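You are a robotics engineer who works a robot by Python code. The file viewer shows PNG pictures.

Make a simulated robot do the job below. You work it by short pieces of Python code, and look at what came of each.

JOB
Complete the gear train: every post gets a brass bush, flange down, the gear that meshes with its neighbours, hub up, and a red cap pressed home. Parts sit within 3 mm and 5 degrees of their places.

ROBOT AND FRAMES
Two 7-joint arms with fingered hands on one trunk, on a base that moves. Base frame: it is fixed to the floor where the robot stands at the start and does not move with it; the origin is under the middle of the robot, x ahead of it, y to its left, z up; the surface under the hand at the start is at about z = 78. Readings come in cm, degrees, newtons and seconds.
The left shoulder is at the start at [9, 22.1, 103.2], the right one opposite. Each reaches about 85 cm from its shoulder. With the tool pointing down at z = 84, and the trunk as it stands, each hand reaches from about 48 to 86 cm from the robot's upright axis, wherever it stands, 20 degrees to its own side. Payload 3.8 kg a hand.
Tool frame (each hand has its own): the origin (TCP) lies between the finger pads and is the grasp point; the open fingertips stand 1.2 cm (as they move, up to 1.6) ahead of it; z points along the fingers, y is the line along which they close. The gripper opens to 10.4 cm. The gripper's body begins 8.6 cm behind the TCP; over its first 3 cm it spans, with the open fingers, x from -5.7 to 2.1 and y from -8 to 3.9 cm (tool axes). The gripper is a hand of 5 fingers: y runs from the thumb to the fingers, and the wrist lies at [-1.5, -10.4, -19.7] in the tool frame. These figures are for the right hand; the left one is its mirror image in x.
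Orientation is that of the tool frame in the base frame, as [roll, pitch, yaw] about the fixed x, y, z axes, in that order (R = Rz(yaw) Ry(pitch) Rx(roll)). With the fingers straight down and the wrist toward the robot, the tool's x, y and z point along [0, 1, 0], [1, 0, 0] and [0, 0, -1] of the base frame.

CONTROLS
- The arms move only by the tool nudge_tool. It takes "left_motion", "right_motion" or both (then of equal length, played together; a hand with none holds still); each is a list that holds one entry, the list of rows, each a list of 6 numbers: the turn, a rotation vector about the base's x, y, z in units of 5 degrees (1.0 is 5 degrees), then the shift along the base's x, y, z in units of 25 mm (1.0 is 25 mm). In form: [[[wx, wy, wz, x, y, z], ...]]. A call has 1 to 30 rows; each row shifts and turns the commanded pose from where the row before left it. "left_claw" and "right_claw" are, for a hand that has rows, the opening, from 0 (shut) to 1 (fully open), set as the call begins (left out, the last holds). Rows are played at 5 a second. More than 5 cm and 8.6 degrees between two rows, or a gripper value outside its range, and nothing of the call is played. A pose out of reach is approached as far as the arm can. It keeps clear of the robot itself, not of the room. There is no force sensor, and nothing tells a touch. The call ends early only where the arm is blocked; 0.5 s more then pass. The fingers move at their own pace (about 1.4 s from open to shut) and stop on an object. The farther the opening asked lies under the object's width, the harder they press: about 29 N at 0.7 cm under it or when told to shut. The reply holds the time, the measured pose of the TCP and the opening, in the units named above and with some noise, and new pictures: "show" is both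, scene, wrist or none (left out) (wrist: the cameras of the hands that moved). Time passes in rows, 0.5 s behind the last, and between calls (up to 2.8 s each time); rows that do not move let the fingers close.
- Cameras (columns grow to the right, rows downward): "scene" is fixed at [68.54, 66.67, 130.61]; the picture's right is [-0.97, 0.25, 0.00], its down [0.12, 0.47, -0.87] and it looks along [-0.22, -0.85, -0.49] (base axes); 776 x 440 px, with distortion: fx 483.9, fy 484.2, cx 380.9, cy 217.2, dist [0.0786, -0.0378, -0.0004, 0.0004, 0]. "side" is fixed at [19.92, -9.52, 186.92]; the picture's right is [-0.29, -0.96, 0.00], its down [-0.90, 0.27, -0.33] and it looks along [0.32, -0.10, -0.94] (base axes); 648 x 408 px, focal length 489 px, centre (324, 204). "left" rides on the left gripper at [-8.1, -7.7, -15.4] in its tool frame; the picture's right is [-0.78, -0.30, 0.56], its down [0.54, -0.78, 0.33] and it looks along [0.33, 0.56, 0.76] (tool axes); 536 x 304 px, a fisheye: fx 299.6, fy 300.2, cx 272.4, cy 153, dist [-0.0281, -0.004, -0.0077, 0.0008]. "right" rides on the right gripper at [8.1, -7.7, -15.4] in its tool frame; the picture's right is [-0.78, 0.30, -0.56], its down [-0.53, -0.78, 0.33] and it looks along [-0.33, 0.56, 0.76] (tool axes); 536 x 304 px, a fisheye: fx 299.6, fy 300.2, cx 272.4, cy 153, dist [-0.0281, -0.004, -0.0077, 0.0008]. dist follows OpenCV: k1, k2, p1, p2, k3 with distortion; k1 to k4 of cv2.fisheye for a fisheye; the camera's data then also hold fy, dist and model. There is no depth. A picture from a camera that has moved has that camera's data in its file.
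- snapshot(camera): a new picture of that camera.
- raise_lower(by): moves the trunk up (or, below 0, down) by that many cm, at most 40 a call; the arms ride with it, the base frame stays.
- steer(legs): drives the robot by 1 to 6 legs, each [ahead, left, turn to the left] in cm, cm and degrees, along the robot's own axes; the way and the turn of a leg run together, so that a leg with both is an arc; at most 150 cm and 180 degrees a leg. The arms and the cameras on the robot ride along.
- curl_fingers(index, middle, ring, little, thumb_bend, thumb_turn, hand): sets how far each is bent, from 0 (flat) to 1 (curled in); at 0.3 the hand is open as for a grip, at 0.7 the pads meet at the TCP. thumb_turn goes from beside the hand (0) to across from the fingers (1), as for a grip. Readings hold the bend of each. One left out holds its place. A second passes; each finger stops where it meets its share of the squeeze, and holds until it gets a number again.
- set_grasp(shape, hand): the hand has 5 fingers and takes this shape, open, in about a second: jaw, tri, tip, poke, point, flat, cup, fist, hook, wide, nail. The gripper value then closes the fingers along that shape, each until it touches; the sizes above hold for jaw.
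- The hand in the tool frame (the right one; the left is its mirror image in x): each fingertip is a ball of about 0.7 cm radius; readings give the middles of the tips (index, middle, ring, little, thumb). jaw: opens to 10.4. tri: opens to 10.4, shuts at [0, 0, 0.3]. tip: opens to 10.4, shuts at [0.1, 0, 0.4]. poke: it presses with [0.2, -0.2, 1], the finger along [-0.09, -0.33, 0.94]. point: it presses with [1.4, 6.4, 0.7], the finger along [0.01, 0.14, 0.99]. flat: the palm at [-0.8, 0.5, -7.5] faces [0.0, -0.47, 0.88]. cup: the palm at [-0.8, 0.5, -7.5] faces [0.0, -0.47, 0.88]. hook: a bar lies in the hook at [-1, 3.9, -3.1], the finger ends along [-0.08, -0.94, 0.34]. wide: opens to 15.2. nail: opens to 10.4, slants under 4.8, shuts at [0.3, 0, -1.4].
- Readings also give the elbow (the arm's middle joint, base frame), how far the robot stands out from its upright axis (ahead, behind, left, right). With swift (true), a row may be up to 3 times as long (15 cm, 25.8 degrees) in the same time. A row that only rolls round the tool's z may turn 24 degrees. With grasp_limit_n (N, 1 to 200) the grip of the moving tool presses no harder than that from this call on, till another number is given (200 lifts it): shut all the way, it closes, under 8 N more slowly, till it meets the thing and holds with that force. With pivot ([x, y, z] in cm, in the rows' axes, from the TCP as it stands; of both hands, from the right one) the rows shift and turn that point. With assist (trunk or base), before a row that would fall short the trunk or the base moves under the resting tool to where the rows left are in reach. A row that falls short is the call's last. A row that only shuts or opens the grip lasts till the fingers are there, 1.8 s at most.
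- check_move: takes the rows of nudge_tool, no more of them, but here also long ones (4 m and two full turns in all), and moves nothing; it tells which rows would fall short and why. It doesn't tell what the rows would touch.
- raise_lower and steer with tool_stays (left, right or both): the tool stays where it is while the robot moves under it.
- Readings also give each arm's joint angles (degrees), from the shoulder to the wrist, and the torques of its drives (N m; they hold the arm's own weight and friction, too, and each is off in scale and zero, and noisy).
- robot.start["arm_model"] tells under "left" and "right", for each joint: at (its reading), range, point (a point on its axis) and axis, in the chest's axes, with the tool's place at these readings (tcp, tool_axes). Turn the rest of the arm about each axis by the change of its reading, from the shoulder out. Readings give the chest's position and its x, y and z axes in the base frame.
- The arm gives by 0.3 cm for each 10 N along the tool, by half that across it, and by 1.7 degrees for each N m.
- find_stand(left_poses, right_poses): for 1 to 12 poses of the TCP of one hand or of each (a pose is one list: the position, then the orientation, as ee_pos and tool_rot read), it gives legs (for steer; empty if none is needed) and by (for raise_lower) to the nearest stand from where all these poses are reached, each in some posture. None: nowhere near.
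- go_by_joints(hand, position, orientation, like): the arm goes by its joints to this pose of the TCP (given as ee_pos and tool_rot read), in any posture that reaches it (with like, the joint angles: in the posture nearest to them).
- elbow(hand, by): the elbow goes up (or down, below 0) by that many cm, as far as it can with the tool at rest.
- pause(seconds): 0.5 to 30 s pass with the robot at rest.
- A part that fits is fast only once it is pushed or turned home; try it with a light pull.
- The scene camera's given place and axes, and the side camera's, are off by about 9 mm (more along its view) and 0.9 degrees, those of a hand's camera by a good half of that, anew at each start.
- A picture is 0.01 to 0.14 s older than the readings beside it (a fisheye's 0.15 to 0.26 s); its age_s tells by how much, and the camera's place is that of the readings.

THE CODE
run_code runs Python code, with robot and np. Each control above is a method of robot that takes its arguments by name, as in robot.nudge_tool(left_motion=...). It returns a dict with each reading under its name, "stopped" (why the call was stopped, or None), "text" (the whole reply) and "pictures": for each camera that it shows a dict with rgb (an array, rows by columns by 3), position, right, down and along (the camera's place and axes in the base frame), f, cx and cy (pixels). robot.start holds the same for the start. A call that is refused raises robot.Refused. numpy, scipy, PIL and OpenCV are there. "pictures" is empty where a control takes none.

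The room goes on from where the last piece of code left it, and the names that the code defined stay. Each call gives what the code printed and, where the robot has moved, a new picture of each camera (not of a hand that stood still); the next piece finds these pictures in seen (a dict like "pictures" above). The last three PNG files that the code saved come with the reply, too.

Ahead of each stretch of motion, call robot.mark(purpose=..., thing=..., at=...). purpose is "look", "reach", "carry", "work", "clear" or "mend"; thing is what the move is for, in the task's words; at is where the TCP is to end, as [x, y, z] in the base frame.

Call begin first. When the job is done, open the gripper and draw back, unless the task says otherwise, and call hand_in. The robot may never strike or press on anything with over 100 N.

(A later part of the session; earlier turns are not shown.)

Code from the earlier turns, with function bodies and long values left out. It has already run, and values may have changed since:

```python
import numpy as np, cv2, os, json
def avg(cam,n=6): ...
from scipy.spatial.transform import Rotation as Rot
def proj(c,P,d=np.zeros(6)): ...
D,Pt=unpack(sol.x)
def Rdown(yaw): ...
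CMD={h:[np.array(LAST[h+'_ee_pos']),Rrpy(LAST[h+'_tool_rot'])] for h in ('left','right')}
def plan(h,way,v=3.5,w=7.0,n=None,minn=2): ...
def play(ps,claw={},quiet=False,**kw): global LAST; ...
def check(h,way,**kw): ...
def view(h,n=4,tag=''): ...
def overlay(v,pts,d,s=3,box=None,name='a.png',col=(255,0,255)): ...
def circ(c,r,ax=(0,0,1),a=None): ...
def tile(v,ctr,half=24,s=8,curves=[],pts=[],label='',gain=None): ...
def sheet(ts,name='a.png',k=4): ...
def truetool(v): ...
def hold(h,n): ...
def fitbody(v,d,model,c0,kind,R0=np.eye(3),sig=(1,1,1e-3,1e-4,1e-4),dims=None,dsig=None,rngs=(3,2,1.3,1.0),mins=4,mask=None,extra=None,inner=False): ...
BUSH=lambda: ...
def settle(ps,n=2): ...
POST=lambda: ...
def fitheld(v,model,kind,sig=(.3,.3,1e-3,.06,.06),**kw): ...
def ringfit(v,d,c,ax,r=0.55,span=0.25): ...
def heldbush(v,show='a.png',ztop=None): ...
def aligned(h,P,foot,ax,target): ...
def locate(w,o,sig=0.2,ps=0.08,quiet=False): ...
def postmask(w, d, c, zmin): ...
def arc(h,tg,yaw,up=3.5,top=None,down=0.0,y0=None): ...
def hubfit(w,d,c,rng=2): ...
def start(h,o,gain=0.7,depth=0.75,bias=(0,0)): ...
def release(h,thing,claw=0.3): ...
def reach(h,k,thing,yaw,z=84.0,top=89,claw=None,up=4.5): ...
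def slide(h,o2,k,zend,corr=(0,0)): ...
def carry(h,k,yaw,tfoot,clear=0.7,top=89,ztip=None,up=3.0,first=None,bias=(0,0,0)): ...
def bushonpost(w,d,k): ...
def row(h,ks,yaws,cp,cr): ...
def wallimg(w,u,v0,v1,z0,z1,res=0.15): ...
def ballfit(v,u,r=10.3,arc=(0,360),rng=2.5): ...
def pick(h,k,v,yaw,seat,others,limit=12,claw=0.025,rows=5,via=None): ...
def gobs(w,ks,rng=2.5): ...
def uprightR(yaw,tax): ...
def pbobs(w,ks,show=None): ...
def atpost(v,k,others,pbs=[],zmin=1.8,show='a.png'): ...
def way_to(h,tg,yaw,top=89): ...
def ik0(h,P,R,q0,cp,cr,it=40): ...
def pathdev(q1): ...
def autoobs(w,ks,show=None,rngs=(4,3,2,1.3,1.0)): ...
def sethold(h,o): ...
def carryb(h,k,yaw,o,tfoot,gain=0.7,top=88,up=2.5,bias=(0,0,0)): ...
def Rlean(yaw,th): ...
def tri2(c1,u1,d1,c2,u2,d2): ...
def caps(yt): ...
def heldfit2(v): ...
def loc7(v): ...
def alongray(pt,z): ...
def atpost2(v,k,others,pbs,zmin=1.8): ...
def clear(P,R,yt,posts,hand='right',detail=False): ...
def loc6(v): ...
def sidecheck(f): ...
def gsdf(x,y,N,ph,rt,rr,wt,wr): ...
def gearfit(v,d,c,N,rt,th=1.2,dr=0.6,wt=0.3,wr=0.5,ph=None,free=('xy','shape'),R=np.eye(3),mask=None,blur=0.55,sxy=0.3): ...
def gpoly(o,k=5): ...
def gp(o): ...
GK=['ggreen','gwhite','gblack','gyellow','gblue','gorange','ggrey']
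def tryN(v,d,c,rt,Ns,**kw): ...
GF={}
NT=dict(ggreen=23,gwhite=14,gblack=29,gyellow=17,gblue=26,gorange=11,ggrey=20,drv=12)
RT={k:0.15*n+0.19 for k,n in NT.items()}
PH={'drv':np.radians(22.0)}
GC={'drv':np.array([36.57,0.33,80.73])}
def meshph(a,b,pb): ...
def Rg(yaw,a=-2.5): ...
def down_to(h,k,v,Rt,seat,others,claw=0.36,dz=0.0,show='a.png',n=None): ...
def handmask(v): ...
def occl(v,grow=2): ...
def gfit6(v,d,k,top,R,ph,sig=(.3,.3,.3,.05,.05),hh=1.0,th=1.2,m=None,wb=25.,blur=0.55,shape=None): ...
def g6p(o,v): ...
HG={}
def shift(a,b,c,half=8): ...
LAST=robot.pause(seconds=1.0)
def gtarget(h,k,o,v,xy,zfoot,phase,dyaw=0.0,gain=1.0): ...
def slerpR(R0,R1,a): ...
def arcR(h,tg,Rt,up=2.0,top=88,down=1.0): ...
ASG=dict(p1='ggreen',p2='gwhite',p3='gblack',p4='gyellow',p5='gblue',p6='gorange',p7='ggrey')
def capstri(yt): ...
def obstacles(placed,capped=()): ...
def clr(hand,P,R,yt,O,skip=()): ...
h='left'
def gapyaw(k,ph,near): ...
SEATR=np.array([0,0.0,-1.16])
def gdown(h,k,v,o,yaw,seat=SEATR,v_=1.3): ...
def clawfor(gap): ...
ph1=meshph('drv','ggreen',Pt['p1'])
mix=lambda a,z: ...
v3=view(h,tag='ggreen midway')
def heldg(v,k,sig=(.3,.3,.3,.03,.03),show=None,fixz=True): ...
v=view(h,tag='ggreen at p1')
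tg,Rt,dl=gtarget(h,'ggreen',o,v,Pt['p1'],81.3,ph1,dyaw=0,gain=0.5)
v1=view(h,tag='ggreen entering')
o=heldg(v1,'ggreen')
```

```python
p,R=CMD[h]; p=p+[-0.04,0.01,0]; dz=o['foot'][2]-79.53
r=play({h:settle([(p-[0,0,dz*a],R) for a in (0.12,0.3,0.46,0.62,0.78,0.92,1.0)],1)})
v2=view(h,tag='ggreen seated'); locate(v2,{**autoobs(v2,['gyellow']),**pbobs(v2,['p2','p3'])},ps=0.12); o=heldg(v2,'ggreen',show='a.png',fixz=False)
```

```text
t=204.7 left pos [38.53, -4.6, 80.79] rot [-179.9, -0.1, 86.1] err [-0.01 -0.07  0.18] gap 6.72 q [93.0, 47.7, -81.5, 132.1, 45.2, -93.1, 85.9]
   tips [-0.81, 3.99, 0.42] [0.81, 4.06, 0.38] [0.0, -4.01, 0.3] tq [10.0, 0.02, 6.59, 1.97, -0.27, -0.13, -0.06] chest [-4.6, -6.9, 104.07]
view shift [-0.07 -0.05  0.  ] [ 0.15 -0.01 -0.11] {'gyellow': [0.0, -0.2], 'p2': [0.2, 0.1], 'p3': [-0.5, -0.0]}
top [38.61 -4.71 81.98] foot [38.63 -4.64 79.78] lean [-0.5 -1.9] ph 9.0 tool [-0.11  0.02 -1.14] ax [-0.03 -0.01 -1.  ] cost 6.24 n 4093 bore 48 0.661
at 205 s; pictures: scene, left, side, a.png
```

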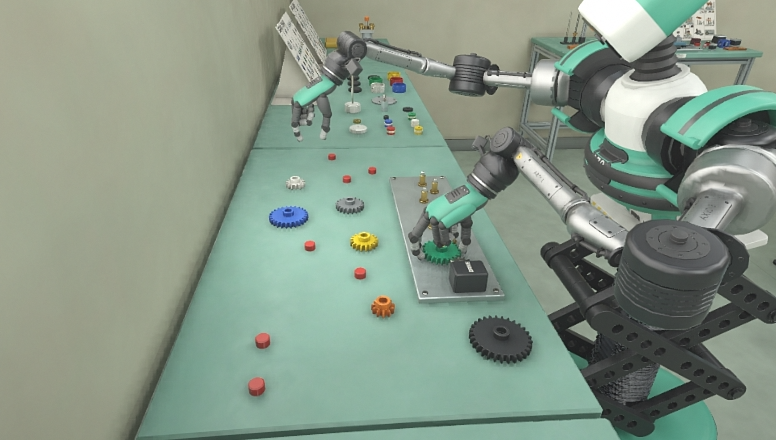

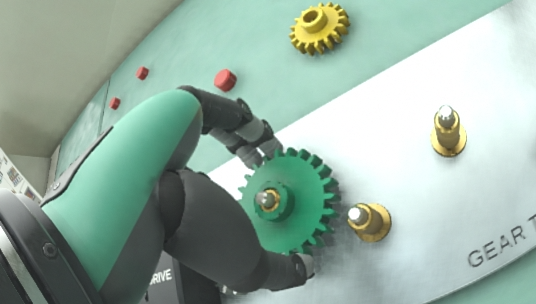

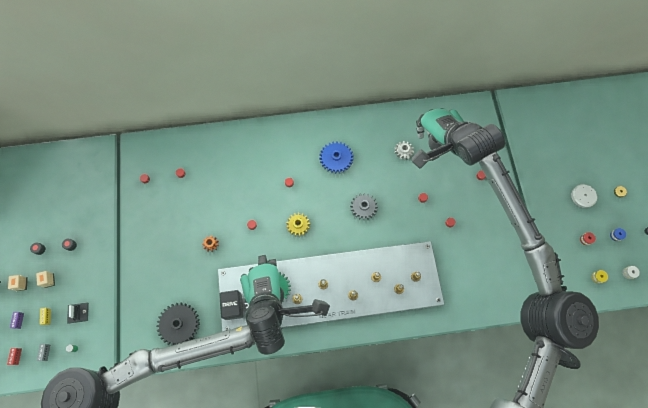

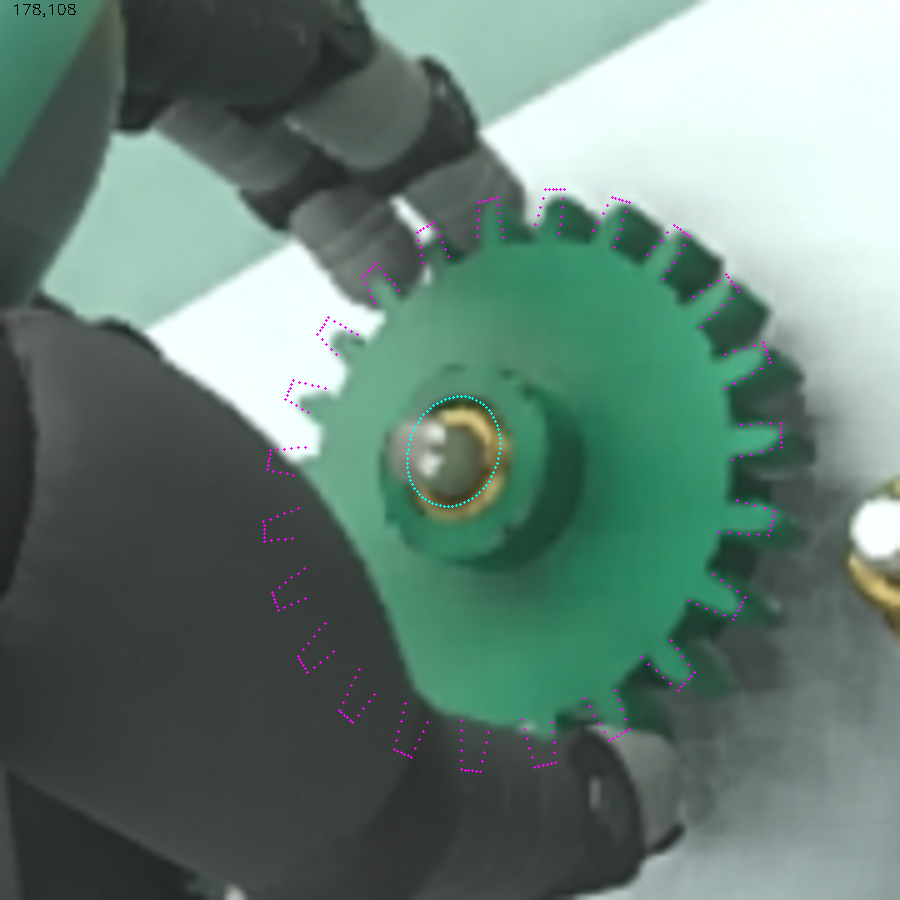

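```python
ywW=gapyaw('gwhite',GF['gwhite']['ph'],84); ywB=gapyaw('gblack',GF['gblack']['ph'],8); print(ywW,ywB)
p0,R0=CMD['left']; tg=np.r_[Pt['gblack'][:2],82.6]
wl=[(p0+[0,0,4.2],None),(np.array([39.5,3,87.3]),60),(np.array([38.3,14,86]),ywB+6),(tg,ywB)]
print(check('left',wl+[(tg-[0,0,3.5],ywB),(tg+[0,0,1],ywB),(np.array([40,4,87]),40),(Pt['p3']+[0,0,2],65),(Pt['p3']-[0,0,2.1],65)],v=5,w=12)[:200])
tw=np.r_[Pt['gwhite'][:2],82.5]
wr=[(tw+[-0.8,-0.2,3],ywW),(tw,ywW)]
print(check('right',wr+[(tw-[0,0,3.4],ywW),(tw+[0,0,2],ywW),(np.array([46,-24,87]),70),(Pt['p2']+[0,0,2],53),(Pt['p2']-[0,0,2.1],53)],v=5,w=12)[:200])
```

```text
86.85986993097757 7.297269796364304
every row is in reach
left fingertips at the last pose, as now bent (base frame): [[39.5, -17.6, 80.2], [40.2, -16.2, 80.2], [36.9, -12.7, 87.1], [37.3, -11.6, 87.7], [32.6, -13.5, 80.3]]
right hand would fall short: row 14, 15, 16 (row 14: the arm would meet the other arm; short by 4.5 cm and 4.0 degrees; the last pose is in reach with the trunk moved by 10.0 cm; with assist the robot
at 205 s; pictures: scene, side
```

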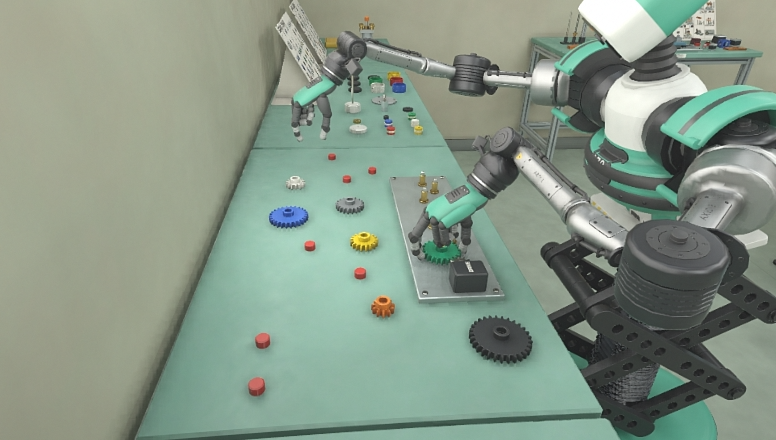

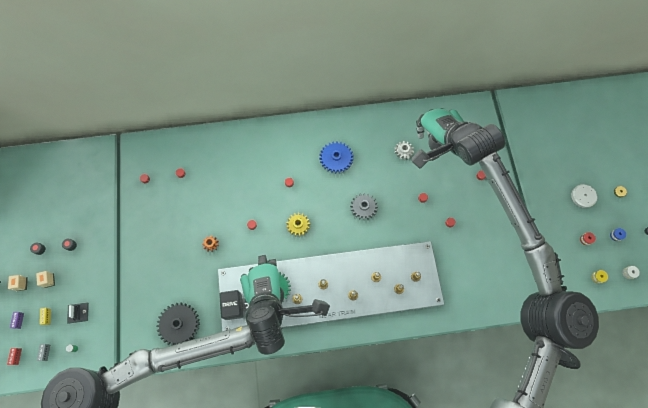

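```python
robot.mark(purpose='reach',thing='white gear',at=[61.7,-43.5,79.2])
LAST=robot.set_grasp(shape='tri',hand='right')
robot.mark(purpose='clear',thing='green gear',at=[38.5,-4.6,85.0])
r=play({'left':hold('left',1)},{'left':1.0},quiet=True)
robot.mark(purpose='reach',thing='black gear and white gear',at=[37.3,17.3,79.2])
pl=plan('left',wl); pr=plan('right',wr,n=len(pl))
r=play({'left':settle(pl),'right':settle(pr)},{'right':clawfor(5.6)})
vl=view('left',tag='over gblack'); vr=view('right',tag='over gwhite')
print(check('right',[(tw-[0,0,3.4],ywW),(tw+[0,0,2],ywW),(np.array([46,-24,87]),70),(Pt['p2']+[0,0,2],53),(Pt['p2']-[0,0,2.1],53)],v=5,w=12)[:400])
```

```text
t=214.7 left pos [37.31, 17.32, 82.62] rot [179.9, 0.0, 7.2] err [-0.02  0.02  0.02] gap 9.5 q [84.4, 94.0, -69.7, 117.4, 121.1, -65.1, -57.4]
   tips [-0.92, 5.92, 0.31] [0.82, 5.92, 0.45] [-0.02, -5.91, 0.08] tq [6.39, 2.3, 7.99, 0.57, 0.56, 0.33, -0.07] chest [-4.77, -6.82, 104.02]
t=214.7 right pos [61.76, -43.56, 82.44] rot [-179.9, 0.0, 86.9] err [ 0.03 -0.08 -0.06] gap 5.64 q [94.4, 33.3, -65.9, 55.1, 63.3, -62.0, 13.8]
   tips [0.79, 3.5, 0.4] [-0.91, 3.63, 0.44] [-0.06, -3.65, 0.28] tq [21.18, 1.78, 8.04, 0.76, -0.09, 0.8, 0.0] chest [-4.77, -6.82, 104.02]
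every row is in reach
right fingertips at the last pose, as now bent (base frame): [[38.2, -10.2, 80.2], [37.2, -11.7, 80.2], [32.8, -10.3, 86.1], [32.1, -11.2, 86.8], [32.0, -6.6, 80.3]]
at 216 s; pictures: scene, right, left, side
```

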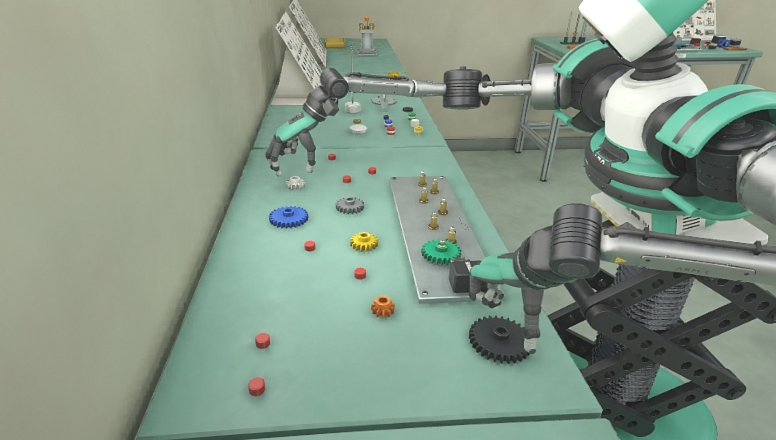

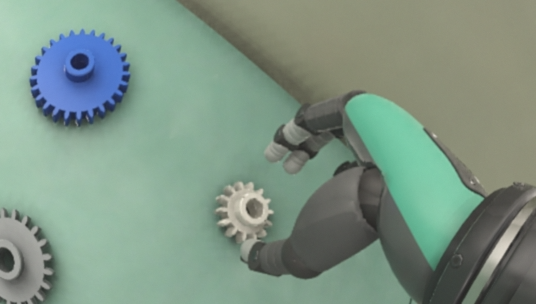

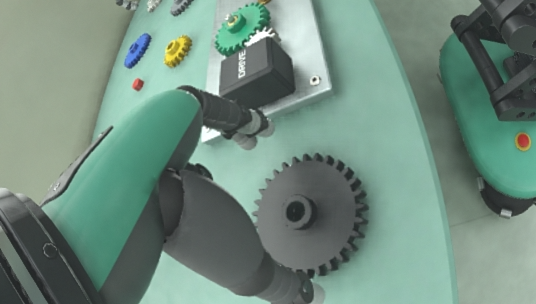

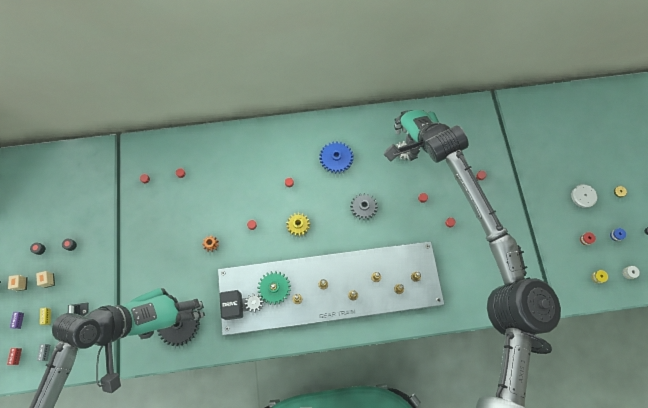

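```python
del Pt['ggreen']; GC['ggreen']=np.r_[Pt['p1'][:2],80.73]
sd=avg('side',6); sc=avg('scene',6)
for c_,nm in ((sd,'side'),(sc,'scene')):
    o=gearfit(c_,D[nm],GC['ggreen'],23,3.64,free=('xy',),wt=.27,wr=.4); print(nm,gp(o))
locate(vr,autoobs(vr,['gblue','gwhite'])); oW=gfit6(vr,vr['d'],'gwhite',Pt['gwhite'],np.eye(3),GF['gwhite']['ph'],sig=(.3,.3,1e-3,1e-4,1e-4),m=occl(vr)); g6p(oW,vr)
locate(vl,{**autoobs(vl,['gyellow','c3'])}); oB=gfit6(vl,vl['d'],'gblack',Pt['gblack'],np.eye(3),GF['gblack']['ph'],sig=(.3,.3,1e-3,1e-4,1e-4),m=occl(vl)); g6p(oB,vl)
o=gfit6(vl,vl['d'],'gblack',Pt['gblack'],np.eye(3),GF['gblack']['ph'],sig=(.3,.3,.3,1e-4,1e-4),m=occl(vl)); g6p(o,vl)
o=gfit6(vr,vr['d'],'gwhite',Pt['gwhite'],np.eye(3),GF['gwhite']['ph'],sig=(.3,.3,.3,1e-4,1e-4),m=occl(vr)); g6p(o,vr)
sheet([tile(x_,o['bore'].mean(0),half=80,s=5,curves=[o['curve'],o['bore']]) for x_,o in ((vr,oW),(vl,oB))],'a.png')
```

```text
side N 23 c [38.52 -4.6  80.73] ph 9.8 rt 3.64 rr 3.04 wt 0.27 wr 0.40 cost 5.95 n 676
scene N 23 c [38.5  -4.72 80.73] ph 6.8 rt 3.64 rr 3.04 wt 0.27 wr 0.40 cost 6.66 n 700
view shift [ 0.07  0.03 -0.01] [0.02 0.   0.11] {'gblue': [0.1, -0.0], 'gwhite': [-0.0, 0.0]}
top [ 61.71 -43.47  80.31] foot [ 61.71 -43.47  78.11] lean [-0. -0.] ph 9.8 tool [-0.11 -0.06  2.32] ax [ 0. -0. -1.] cost 5.86 n 2344 bore 72 0.724
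view shift [-0.01 -0.01  0.01] [ 0.04 -0.01  0.01] {'gyellow': [-0.0, -0.0]}
top [37.32 17.31 80.31] foot [37.32 17.31 78.11] lean [0. 0.] ph 4.3 tool [0.15 0.04 2.41] ax [-0.    0.01 -1.  ] cost 5.87 n 6163 bore 72 0.729
top [37.31 17.32 80.34] foot [37.31 17.32 78.14] lean [ 0. -0.] ph 4.3 tool [0.14 0.03 2.38] ax [-0.    0.01 -1.  ] cost 5.86 n 6163 bore 72 0.729
top [ 61.66 -43.42  80.45] foot [ 61.66 -43.42  78.25] lean [-0. -0.] ph 9.7 tool [-0.06 -0.12  2.19] ax [ 0. -0. -1.] cost 5.86 n 2344 bore 72 0.724
at 219 s; pictures: a.png
```

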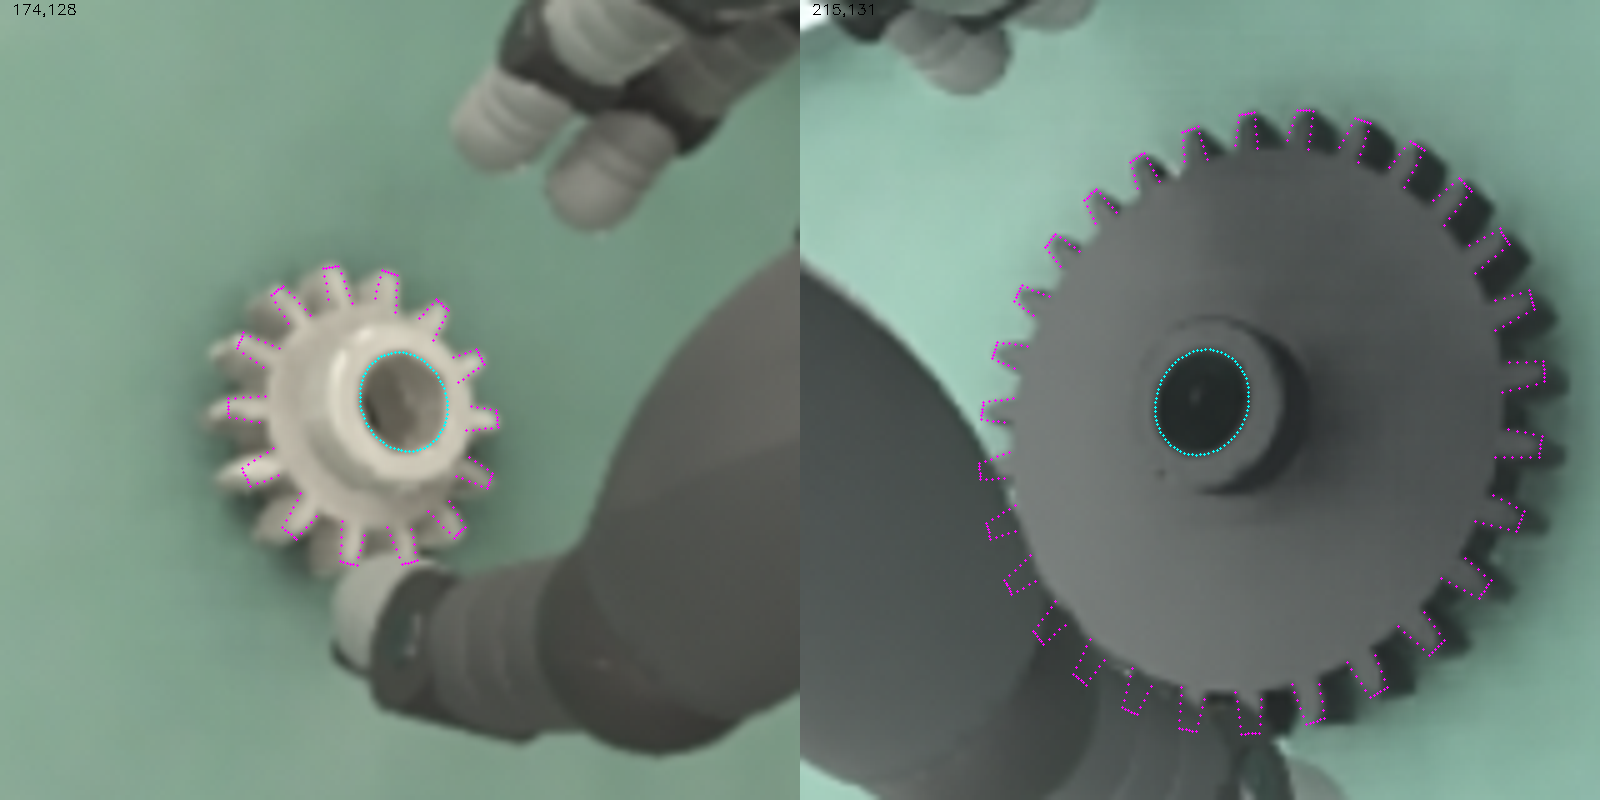

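```python
def gdownp(h,v,o,yaw,seat=SEATR,n=6):
    P,R=truetool(v); Rt=Rdown(yaw)@R.T@CMD[h][1]
    p=CMD[h][0]+(o['top']-Rdown(yaw)@seat-P); p0=CMD[h][0]
    a=np.r_[p[:2],max(p[2]+1.8,p0[2]*0.5+p[2]*0.5)]
    return plan(h,[(a,Rt),(p,Rt)],v=1.3,w=5,n=n)
def atgear(h,k,o,others,tag):
    w=view(h,tag=tag+' '+k); ob=autoobs(w,others)
    if ob: locate(w,ob)
    else: w['d']=D[h]
    o=gfit6(w,w['d'],k,o['top'],np.eye(3),o['phw'],sig=(.3,.3,1e-3,1e-4,1e-4),m=occl(w)); g6p(o,w); return w,o
Pt['gwhite']=oW['top'].copy(); Pt['gblack']=oB['top'].copy()
ywW=gapyaw('gwhite',oW['phw'],86); ywB=gapyaw('gblack',oB['phw'],7)
r=play({'left':settle(gdownp('left',vl,oB,ywB,n=5),1),'right':settle(gdownp('right',vr,oW,ywW,n=5),1)})
wl_,oB=atgear('left','gblack',oB,['gyellow'],'at'); wr_,oW=atgear('right','gwhite',oW,['gblue'],'at')
sheet([tile(x_,o['bore'].mean(0),half=100,s=5,curves=[o['curve'],o['bore']]) for x_,o in ((wr_,oW),(wl_,oB))],'a.png')
```

```text
t=222.7 left pos [37.27, 17.22, 79.05] rot [180.0, -0.3, 7.3] err [-0.22 -0.05  0.02] gap 9.52 q [81.0, 93.1, -72.2, 116.9, 119.2, -60.3, -60.0]
   tips [-0.92, 5.92, 0.31] [0.95, 5.85, 0.33] [-0.02, -5.91, 0.08] tq [5.83, 4.02, 7.42, 1.3, 0.36, 0.18, -0.08] chest [-4.81, -6.81, 104.06]
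t=222.7 right pos [61.75, -43.55, 79.28] rot [179.9, -0.1, 86.9] err [0.1  0.04 0.26] gap 5.64 q [91.1, 33.1, -65.8, 54.4, 62.2, -58.4, 13.7]
   tips [0.79, 3.5, 0.4] [-0.89, 3.54, 0.43] [-0.06, -3.65, 0.28] tq [18.59, 1.56, 6.57, 0.38, -0.03, 0.41, -0.02] chest [-4.81, -6.81, 104.06]
view shift [-0.    0.01 -0.04] [-0.05  0.06  0.  ] {'gyellow': [0.0, 0.0]}
top [37.33 17.27 80.31] foot [37.33 17.27 78.11] lean [0. 0.] ph 4.4 tool [ 0.07 -0.09 -1.03] ax [ 0.01  0.   -1.  ] cost 5.92 n 6402 bore 72 0.724
view shift [ 0.06 -0.01  0.04] [0.02 0.02 0.03] {'gblue': [0.0, -0.0]}
top [ 61.76 -43.44  80.31] foot [ 61.76 -43.44  78.11] lean [0. 0.] ph 9.2 tool [ 0.04 -0.03 -1.05] ax [ 0.  0. -1.] cost 6.05 n 2928 bore 72 0.717
at 225 s; pictures: scene, right, left, side, a.png
```

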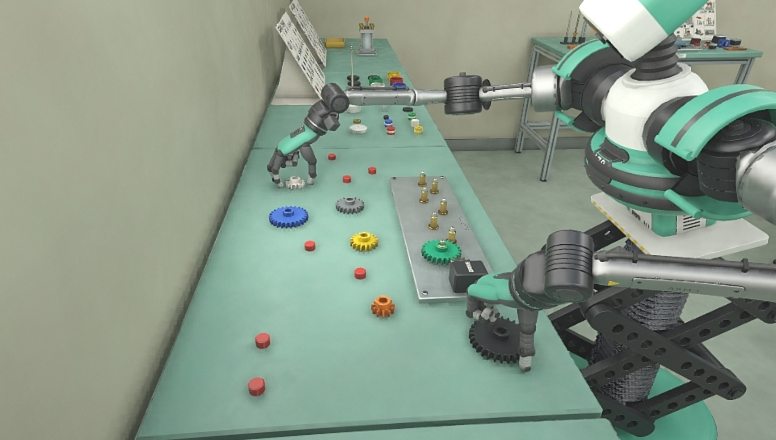

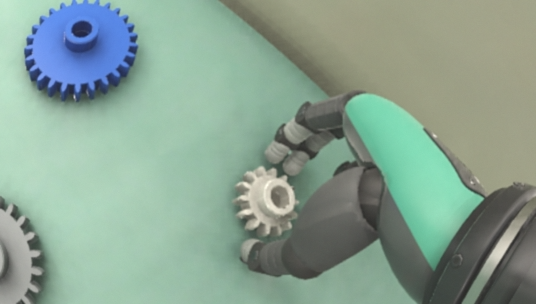

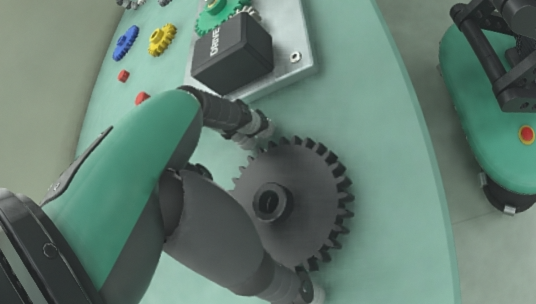

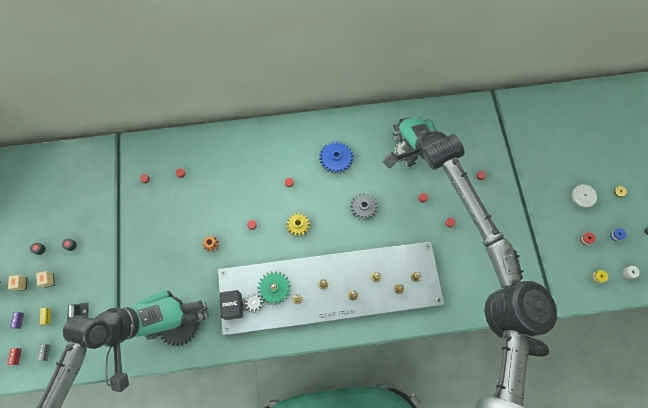

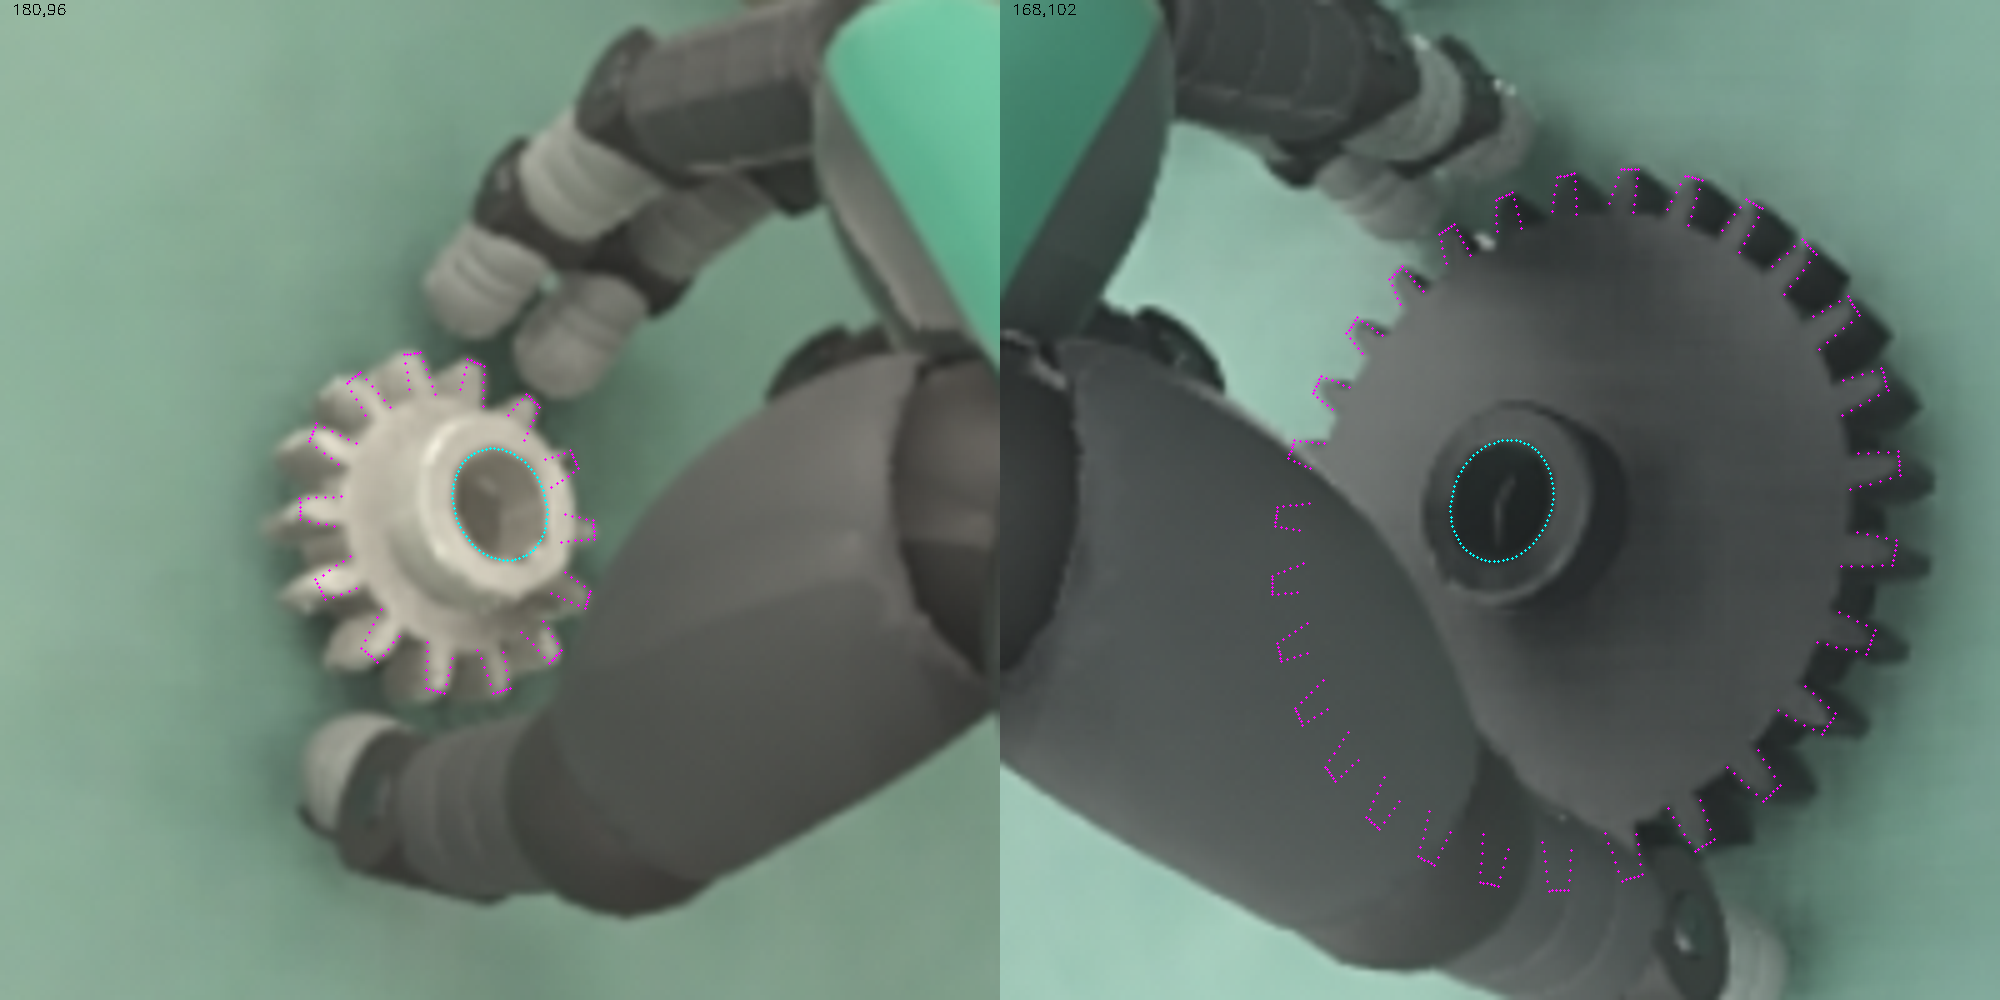

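```python
ps={hh:[(CMD[hh][0]-[0,0,0.08 if hh=='left' else 0.0],CMD[hh][1])]*4 for hh in ('left','right')}
r=play(ps,{'left':clawfor(7.7),'right':clawfor(3.0)},grasp_limit_n=12)
ul,oB=atgear('left','gblack',oB,['gyellow'],'held'); ur,oW=atgear('right','gwhite',oW,['gblue'],'held')
HG['left']=(*oB['tool'],oB['ph']); HG['right']=(*oW['tool'],oW['ph'])
ts=[tile(x_,o['bore'].mean(0),half=100,s=4,curves=[o['curve'],o['bore']]) for x_,o in ((ur,oW),(ul,oB))]
if r['left_finger_gap']>8.0 and r['right_finger_gap']>3.4:
    robot.mark(purpose='carry',thing='white gear and black gear',at=[34.8,-8.8,80.6])
    r=play({hh:settle([(CMD[hh][0]+[0,0,z],CMD[hh][1]) for z in (0.3,0.9,1.5,1.8)],2) for hh in ('left','right')})
    vl=view('left',tag='gblack lifted'); locate(vl,autoobs(vl,['gyellow'])); oB=heldg(vl,'gblack',fixz=False)
    vr=view('right',tag='gwhite lifted'); locate(vr,autoobs(vr,['gblue'])); oW=heldg(vr,'gwhite',fixz=False)
    print(shift(ul,vl,np.round(oB['bore'].mean(0)).astype(int),14),shift(ur,vr,np.round(oW['bore'].mean(0)).astype(int),14))
    ts+=[tile(x_,o['bore'].mean(0),half=100,s=4,curves=[o['curve'],o['bore']]) for x_,o in ((vr,oW),(vl,oB))]
sheet(ts,'a.png')
sd=avg('side',6); o=gearfit(sd,D['side'],GC['ggreen'],23,3.64,free=('xy',),wt=.27,wr=.4); print(gp(o))
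```

```text
t=229.1 left pos [37.3, 17.23, 79.09] rot [180.0, -0.4, 7.4] err [-0.19 -0.04  0.14] gap 8.62 q [81.0, 93.2, -72.2, 116.9, 119.4, -60.2, -60.1]
   tips [-0.76, 5.02, 0.47] [0.77, 5.19, 0.43] [0.05, -4.96, 0.41] tq [5.19, 3.58, 6.19, 1.66, 0.14, -0.1, -0.05] chest [-4.81, -6.8, 104.05]
t=229.1 right pos [61.74, -43.53, 79.28] rot [-179.9, -0.1, 87.0] err [0.09 0.06 0.26] gap 3.84 q [91.1, 33.0, -65.8, 54.3, 62.3, -58.5, 13.6]
   tips [0.96, 2.72, 0.43] [-0.91, 2.42, 0.33] [-0.02, -2.63, 0.32] tq [18.9, 1.29, 6.75, 0.12, -0.09, 0.45, -0.05] chest [-4.81, -6.8, 104.05]
view shift [-0.02 -0.02  0.01] [0.05 0.01 0.03] {'gyellow': [0.0, -0.0]}
top [37.29 17.17 80.31] foot [37.29 17.17 78.11] lean [0. 0.] ph 3.0 tool [-0.04  0.08 -0.96] ax [ 0.01  0.01 -1.  ] cost 5.55 n 5193 bore 72 0.733
view shift [ 0.1  -0.08  0.07] [0.02 0.06 0.05] {'gblue': [0.0, -0.0]}
top [ 61.8  -43.41  80.31] foot [ 61.8  -43.41  78.11] lean [0. 0.] ph 12.4 tool [ 0.09  0.02 -1.06] ax [ 0.  0. -1.] cost 5.94 n 1864 bore 72 0.706
t=230.6 left pos [37.31, 17.26, 80.73] rot [-179.6, -0.1, 7.3] err [-0.18 -0.01 -0.02] gap 8.8 q [82.1, 93.4, -70.3, 117.5, 119.5, -62.7, -58.1]
   tips [-0.76, 5.02, 0.47] [0.77, 5.19, 0.43] [-0.07, -4.78, 0.43] tq [7.37, 3.33, 8.47, 1.05, 0.69, 0.32, -0.05] chest [-4.63, -6.84, 104.01]
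t=230.6 right pos [61.73, -43.49, 80.94] rot [-179.8, 0.0, 87.0] err [0.08 0.1  0.12] gap 3.87 q [92.4, 33.4, -65.2, 55.2, 62.4, -60.6, 13.8]
   tips [0.97, 2.75, 0.41] [-0.91, 2.42, 0.33] [0.15, -2.58, 0.25] tq [21.07, 0.97, 8.02, 0.51, -0.1, 0.83, 0.01] chest [-4.63, -6.84, 104.01]
view shift [-0.04 -0.05  0.04] [ 0.16 -0.01  0.04] {'gyellow': [-0.0, -0.1]}
top [37.17 17.05 81.89] foot [37.12 17.06 79.69] lean [ 1.3 -0.2] ph 2.4 tool [-0.08  0.08 -1.  ] ax [ 0.02  0.   -1.  ] cost 5.17 n 5092 bore 72 0.732
view shift [ 0.05 -0.    0.03] [0.03 0.02 0.03] {'gblue': [0.0, -0.0]}
top [ 61.78 -43.36  82.06] foot [ 61.81 -43.35  79.86] lean [-0.9 -0.3] ph 11.7 tool [ 0.14  0.   -1.11] ax [-0.   -0.02 -1.  ] cost 5.71 n 1785 bore 72 0.707
[ 0.25 -0.53] [-0.22 -0.08]
N 23 c [38.52 -4.6  80.73] ph 9.9 rt 3.64 rr 3.04 wt 0.27 wr 0.40 cost 5.97 n 676
at 231 s; pictures: scene, right, left, side
```

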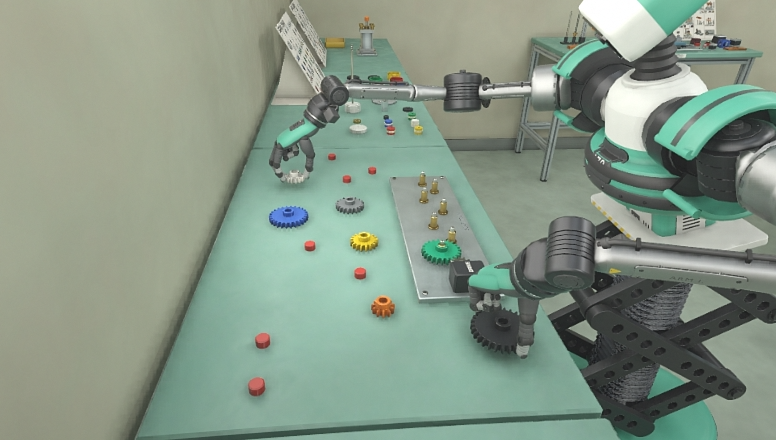

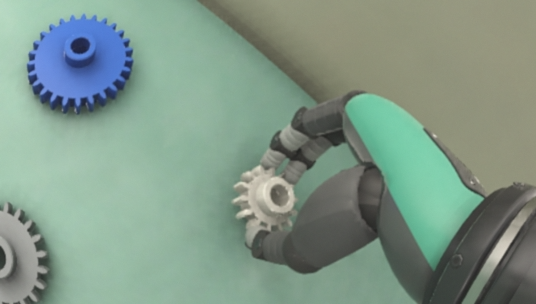

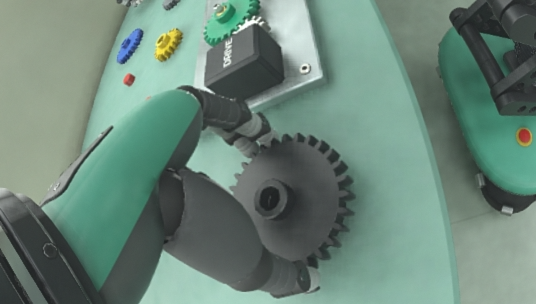

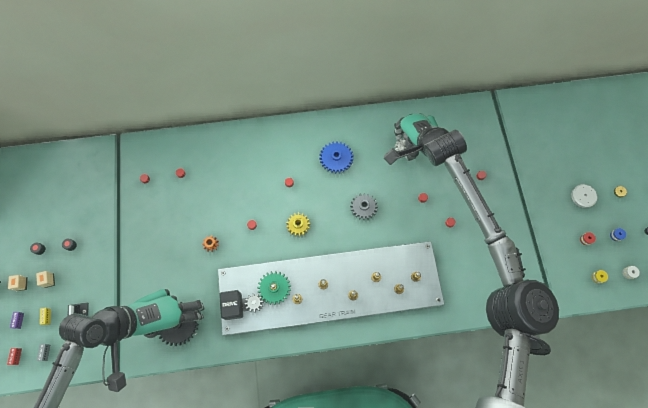

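```python
PH['ggreen']=np.radians(9.85)
def yawof(R): return Rot.from_matrix(R).as_euler('xyz',degrees=True)[2]
h='right'; HG[h]=(HG[h][0]*[1,1,0]+[0,0,-1.06],HG[h][1],HG[h][2]); oW=heldg(vr,'gwhite')
ph2=meshph('ggreen','gwhite',Pt['p2']); print(np.degrees(ph2))
tg,Rt,dl=gtarget(h,'gwhite',oW,vr,Pt['p2'],83.2,ph2,dyaw=50-87,gain=0.5); print(tg,dl,yawof(Rt))
p0,R0=CMD[h]; mix=lambda a,z:(np.r_[p0[:2]*(1-a)+tg[:2]*a,z],slerpR(R0,Rt,a))
way=[mix(0.02,82.3),mix(0.2,84.5),mix(0.55,85.8),mix(0.95,85.4),(tg,Rt)]
txt=check(h,way+[(tg-[0,0,3.7],Rt)],v=3.0); print(txt[:300])
if txt.startswith('every'):
    r=play({h:settle(plan(h,way,v=3.0,w=6))})
    v=view(h,tag='gwhite over p2')
    overlay(v,{k:Pt[k] for k in Pt if k[0] in 'pcs' or k in GK},D[h],s=3,name='b.png')
```

```text
top [ 61.8  -43.38  82.02] foot [ 61.84 -43.36  79.82] lean [-1.  -0.6] ph 11.8 tool [ 0.12  0.02 -1.06] ax [-0.01 -0.02 -1.  ] cost 5.70 n 1818 bore 72 0.705
9.057026798667463
[34.6  -8.99 84.2 ] -28.47201044774996 58.45364024699716
every row is in reach
right fingertips at the last pose, as now bent (base frame): [[37.5, -9.6, 80.1], [36.3, -11.0, 80.2], [33.1, -10.8, 87.0], [32.3, -11.7, 87.6], [32.5, -7.5, 80.2]]
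t=234.9 right pos [34.7, -8.78, 84.41] rot [-179.5, 0.3, 58.7] err [0.1  0.21 0.21] gap 3.9 q [112.3, 13.4, -91.8, 115.2, 63.8, -107.2, 119.8]
   tips [0.76, 2.74, 0.43] [-0.91, 2.42, 0.33] [-0.06, -2.6, 0.3] tq [14.28, 1.24, 9.33, -1.87, -0.52, -0.28, -0.04] chest [-4.56, -6.79, 103.97]
at 235 s; pictures: scene, right, side, b.png
```

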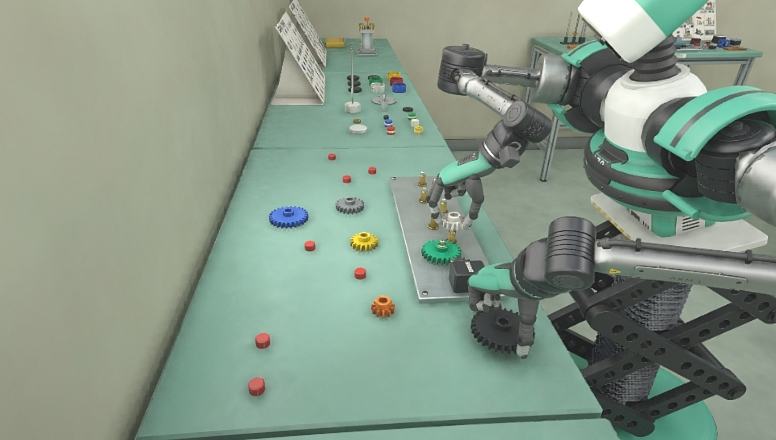

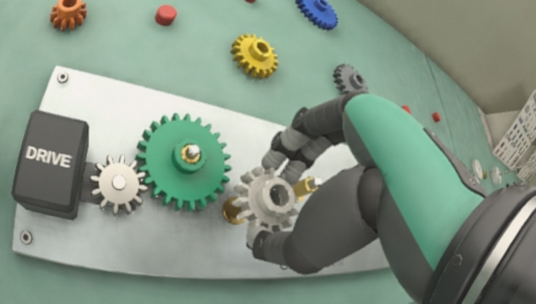

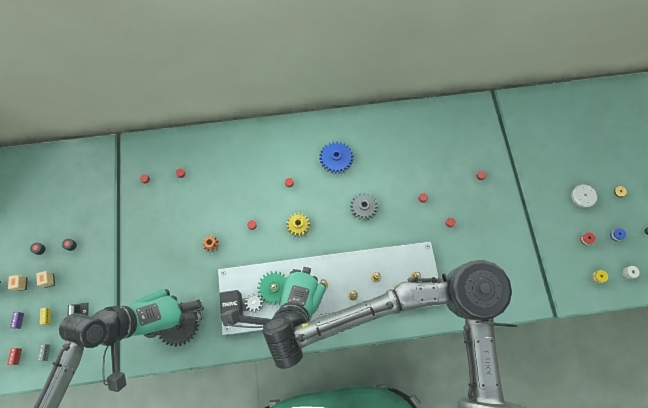

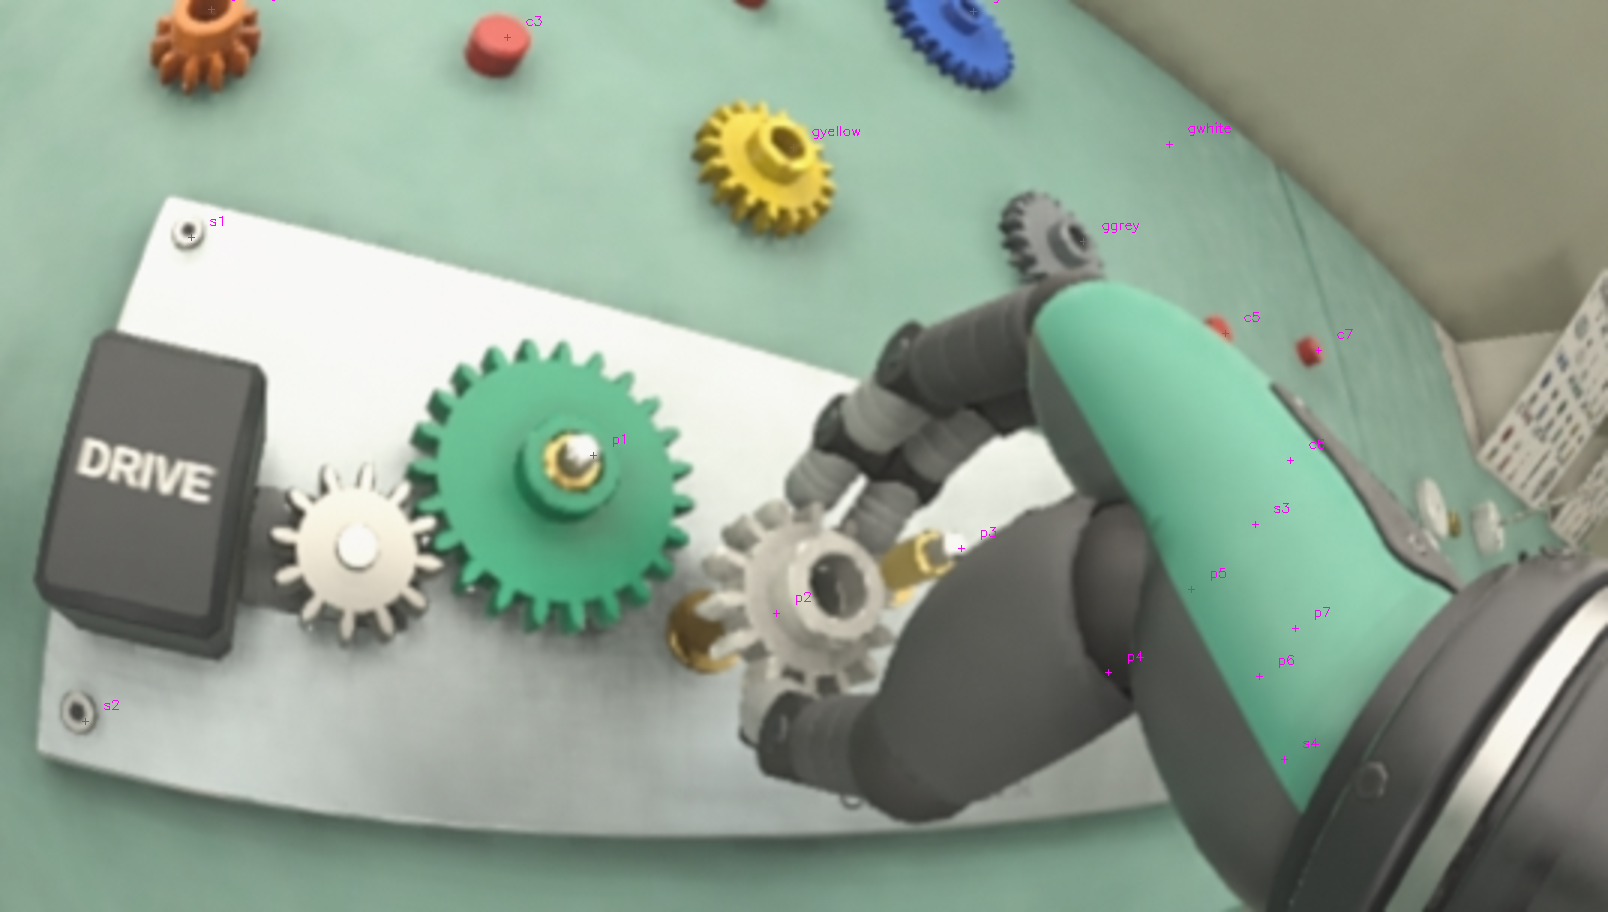

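```python
del Pt['gwhite']
def gpobs(w,k,d=None,mask=None):
    """a gear that sits on post k: picture of the post's top as told by the teeth; also its phase"""
    g=ASG[k]; d=w.get('d',D[w['hand']]) if d is None else d; m=occl(w)
    mk=lambda U,X:~m[U[:,1],U[:,0]]&(True if mask is None else mask(U,X))
    o=gearfit(w,d,np.r_[Pt[k][:2],80.73],NT[g],RT[g],free=('xy',),wt=.27,wr=.4,dr=0.59,mask=mk)
    Pt['G'+k[1]]=np.r_[Pt[k][:2],80.73]
    return o,{'G'+k[1]:proj(w,o['c'],d)}
def far_from(c,r): return lambda U,X:np.hypot(X[:,0]+0-c[0],X[:,1]-c[1])>r
og,ob=gpobs(v,'p1',mask=far_from(GC['drv'][:2]-Pt['p1'][:2],2.2)); print(gp(og))
ob.update(autoobs(v,['gyellow','c3'],rngs=(5,3,2,1.3,1))); locate(v,ob,ps=0.2)
og,ob=gpobs(v,'p1',mask=far_from(GC['drv'][:2]-Pt['p1'][:2],2.2)); print(gp(og))
ob.update(autoobs(v,['gyellow','c3'])); locate(v,ob,ps=0.2)
ts=[tile(v,og['curve'].mean(0),half=60,s=5,curves=[og['curve']])]
fs=[]
for k in ('p1','p2','p3'):
    f=fitbody(v,v['d'],BUSH,Pt[k]-[0,0,0.87],'brass',rngs=(2,1.3,1)); print(k,f['c']-Pt[k],f['n'],f['rms']); fs.append(f)
oW=heldg(v,'gwhite')
ts.append(tile(v,[260,200],half=60,s=5,curves=[oW['curve'],np.vstack([f['e'] for f in fs[1:]]),proj(v,circ(np.r_[Pt['p2'][:2],79.42],1.1),v['d'])]))
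sheet(ts,'a.png')
```

```text
N 23 c [38.67 -4.54 80.73] ph 8.8 rt 3.64 rr 3.05 wt 0.27 wr 0.40 cost 6.92 n 4835
view shift [-0.08  0.03 -0.09] [-0.1   0.38  0.1 ] {'G1': [-0.2, -0.0], 'gyellow': [0.4, -0.1], 'c3': [0.0, 0.2]}
N 23 c [38.6  -4.6  80.73] ph 9.6 rt 3.64 rr 3.05 wt 0.27 wr 0.40 cost 6.74 n 4861
view shift [-0.19 -0.01 -0.01] [-0.04  0.28  0.04] {'G1': [-0.1, -0.0], 'gyellow': [0.2, -0.1], 'c3': [0.0, 0.2]}
p1 [-0.06  0.07 -0.87] 19 0.1727668886070566
p2 [-0.09  0.05 -0.87] 58 0.14691771084075556
p3 [-0.07 -0.09 -0.87] 39 0.17579861237995476
top [34.67 -8.71 85.56] foot [34.64 -8.74 83.36] lean [0.8 0.6] ph 10.8 tool [ 0.13  0.01 -1.06] ax [ 0.01 -0.   -1.  ] cost 6.79 n 1929 bore 72 0.710
at 235 s; pictures: a.png
```

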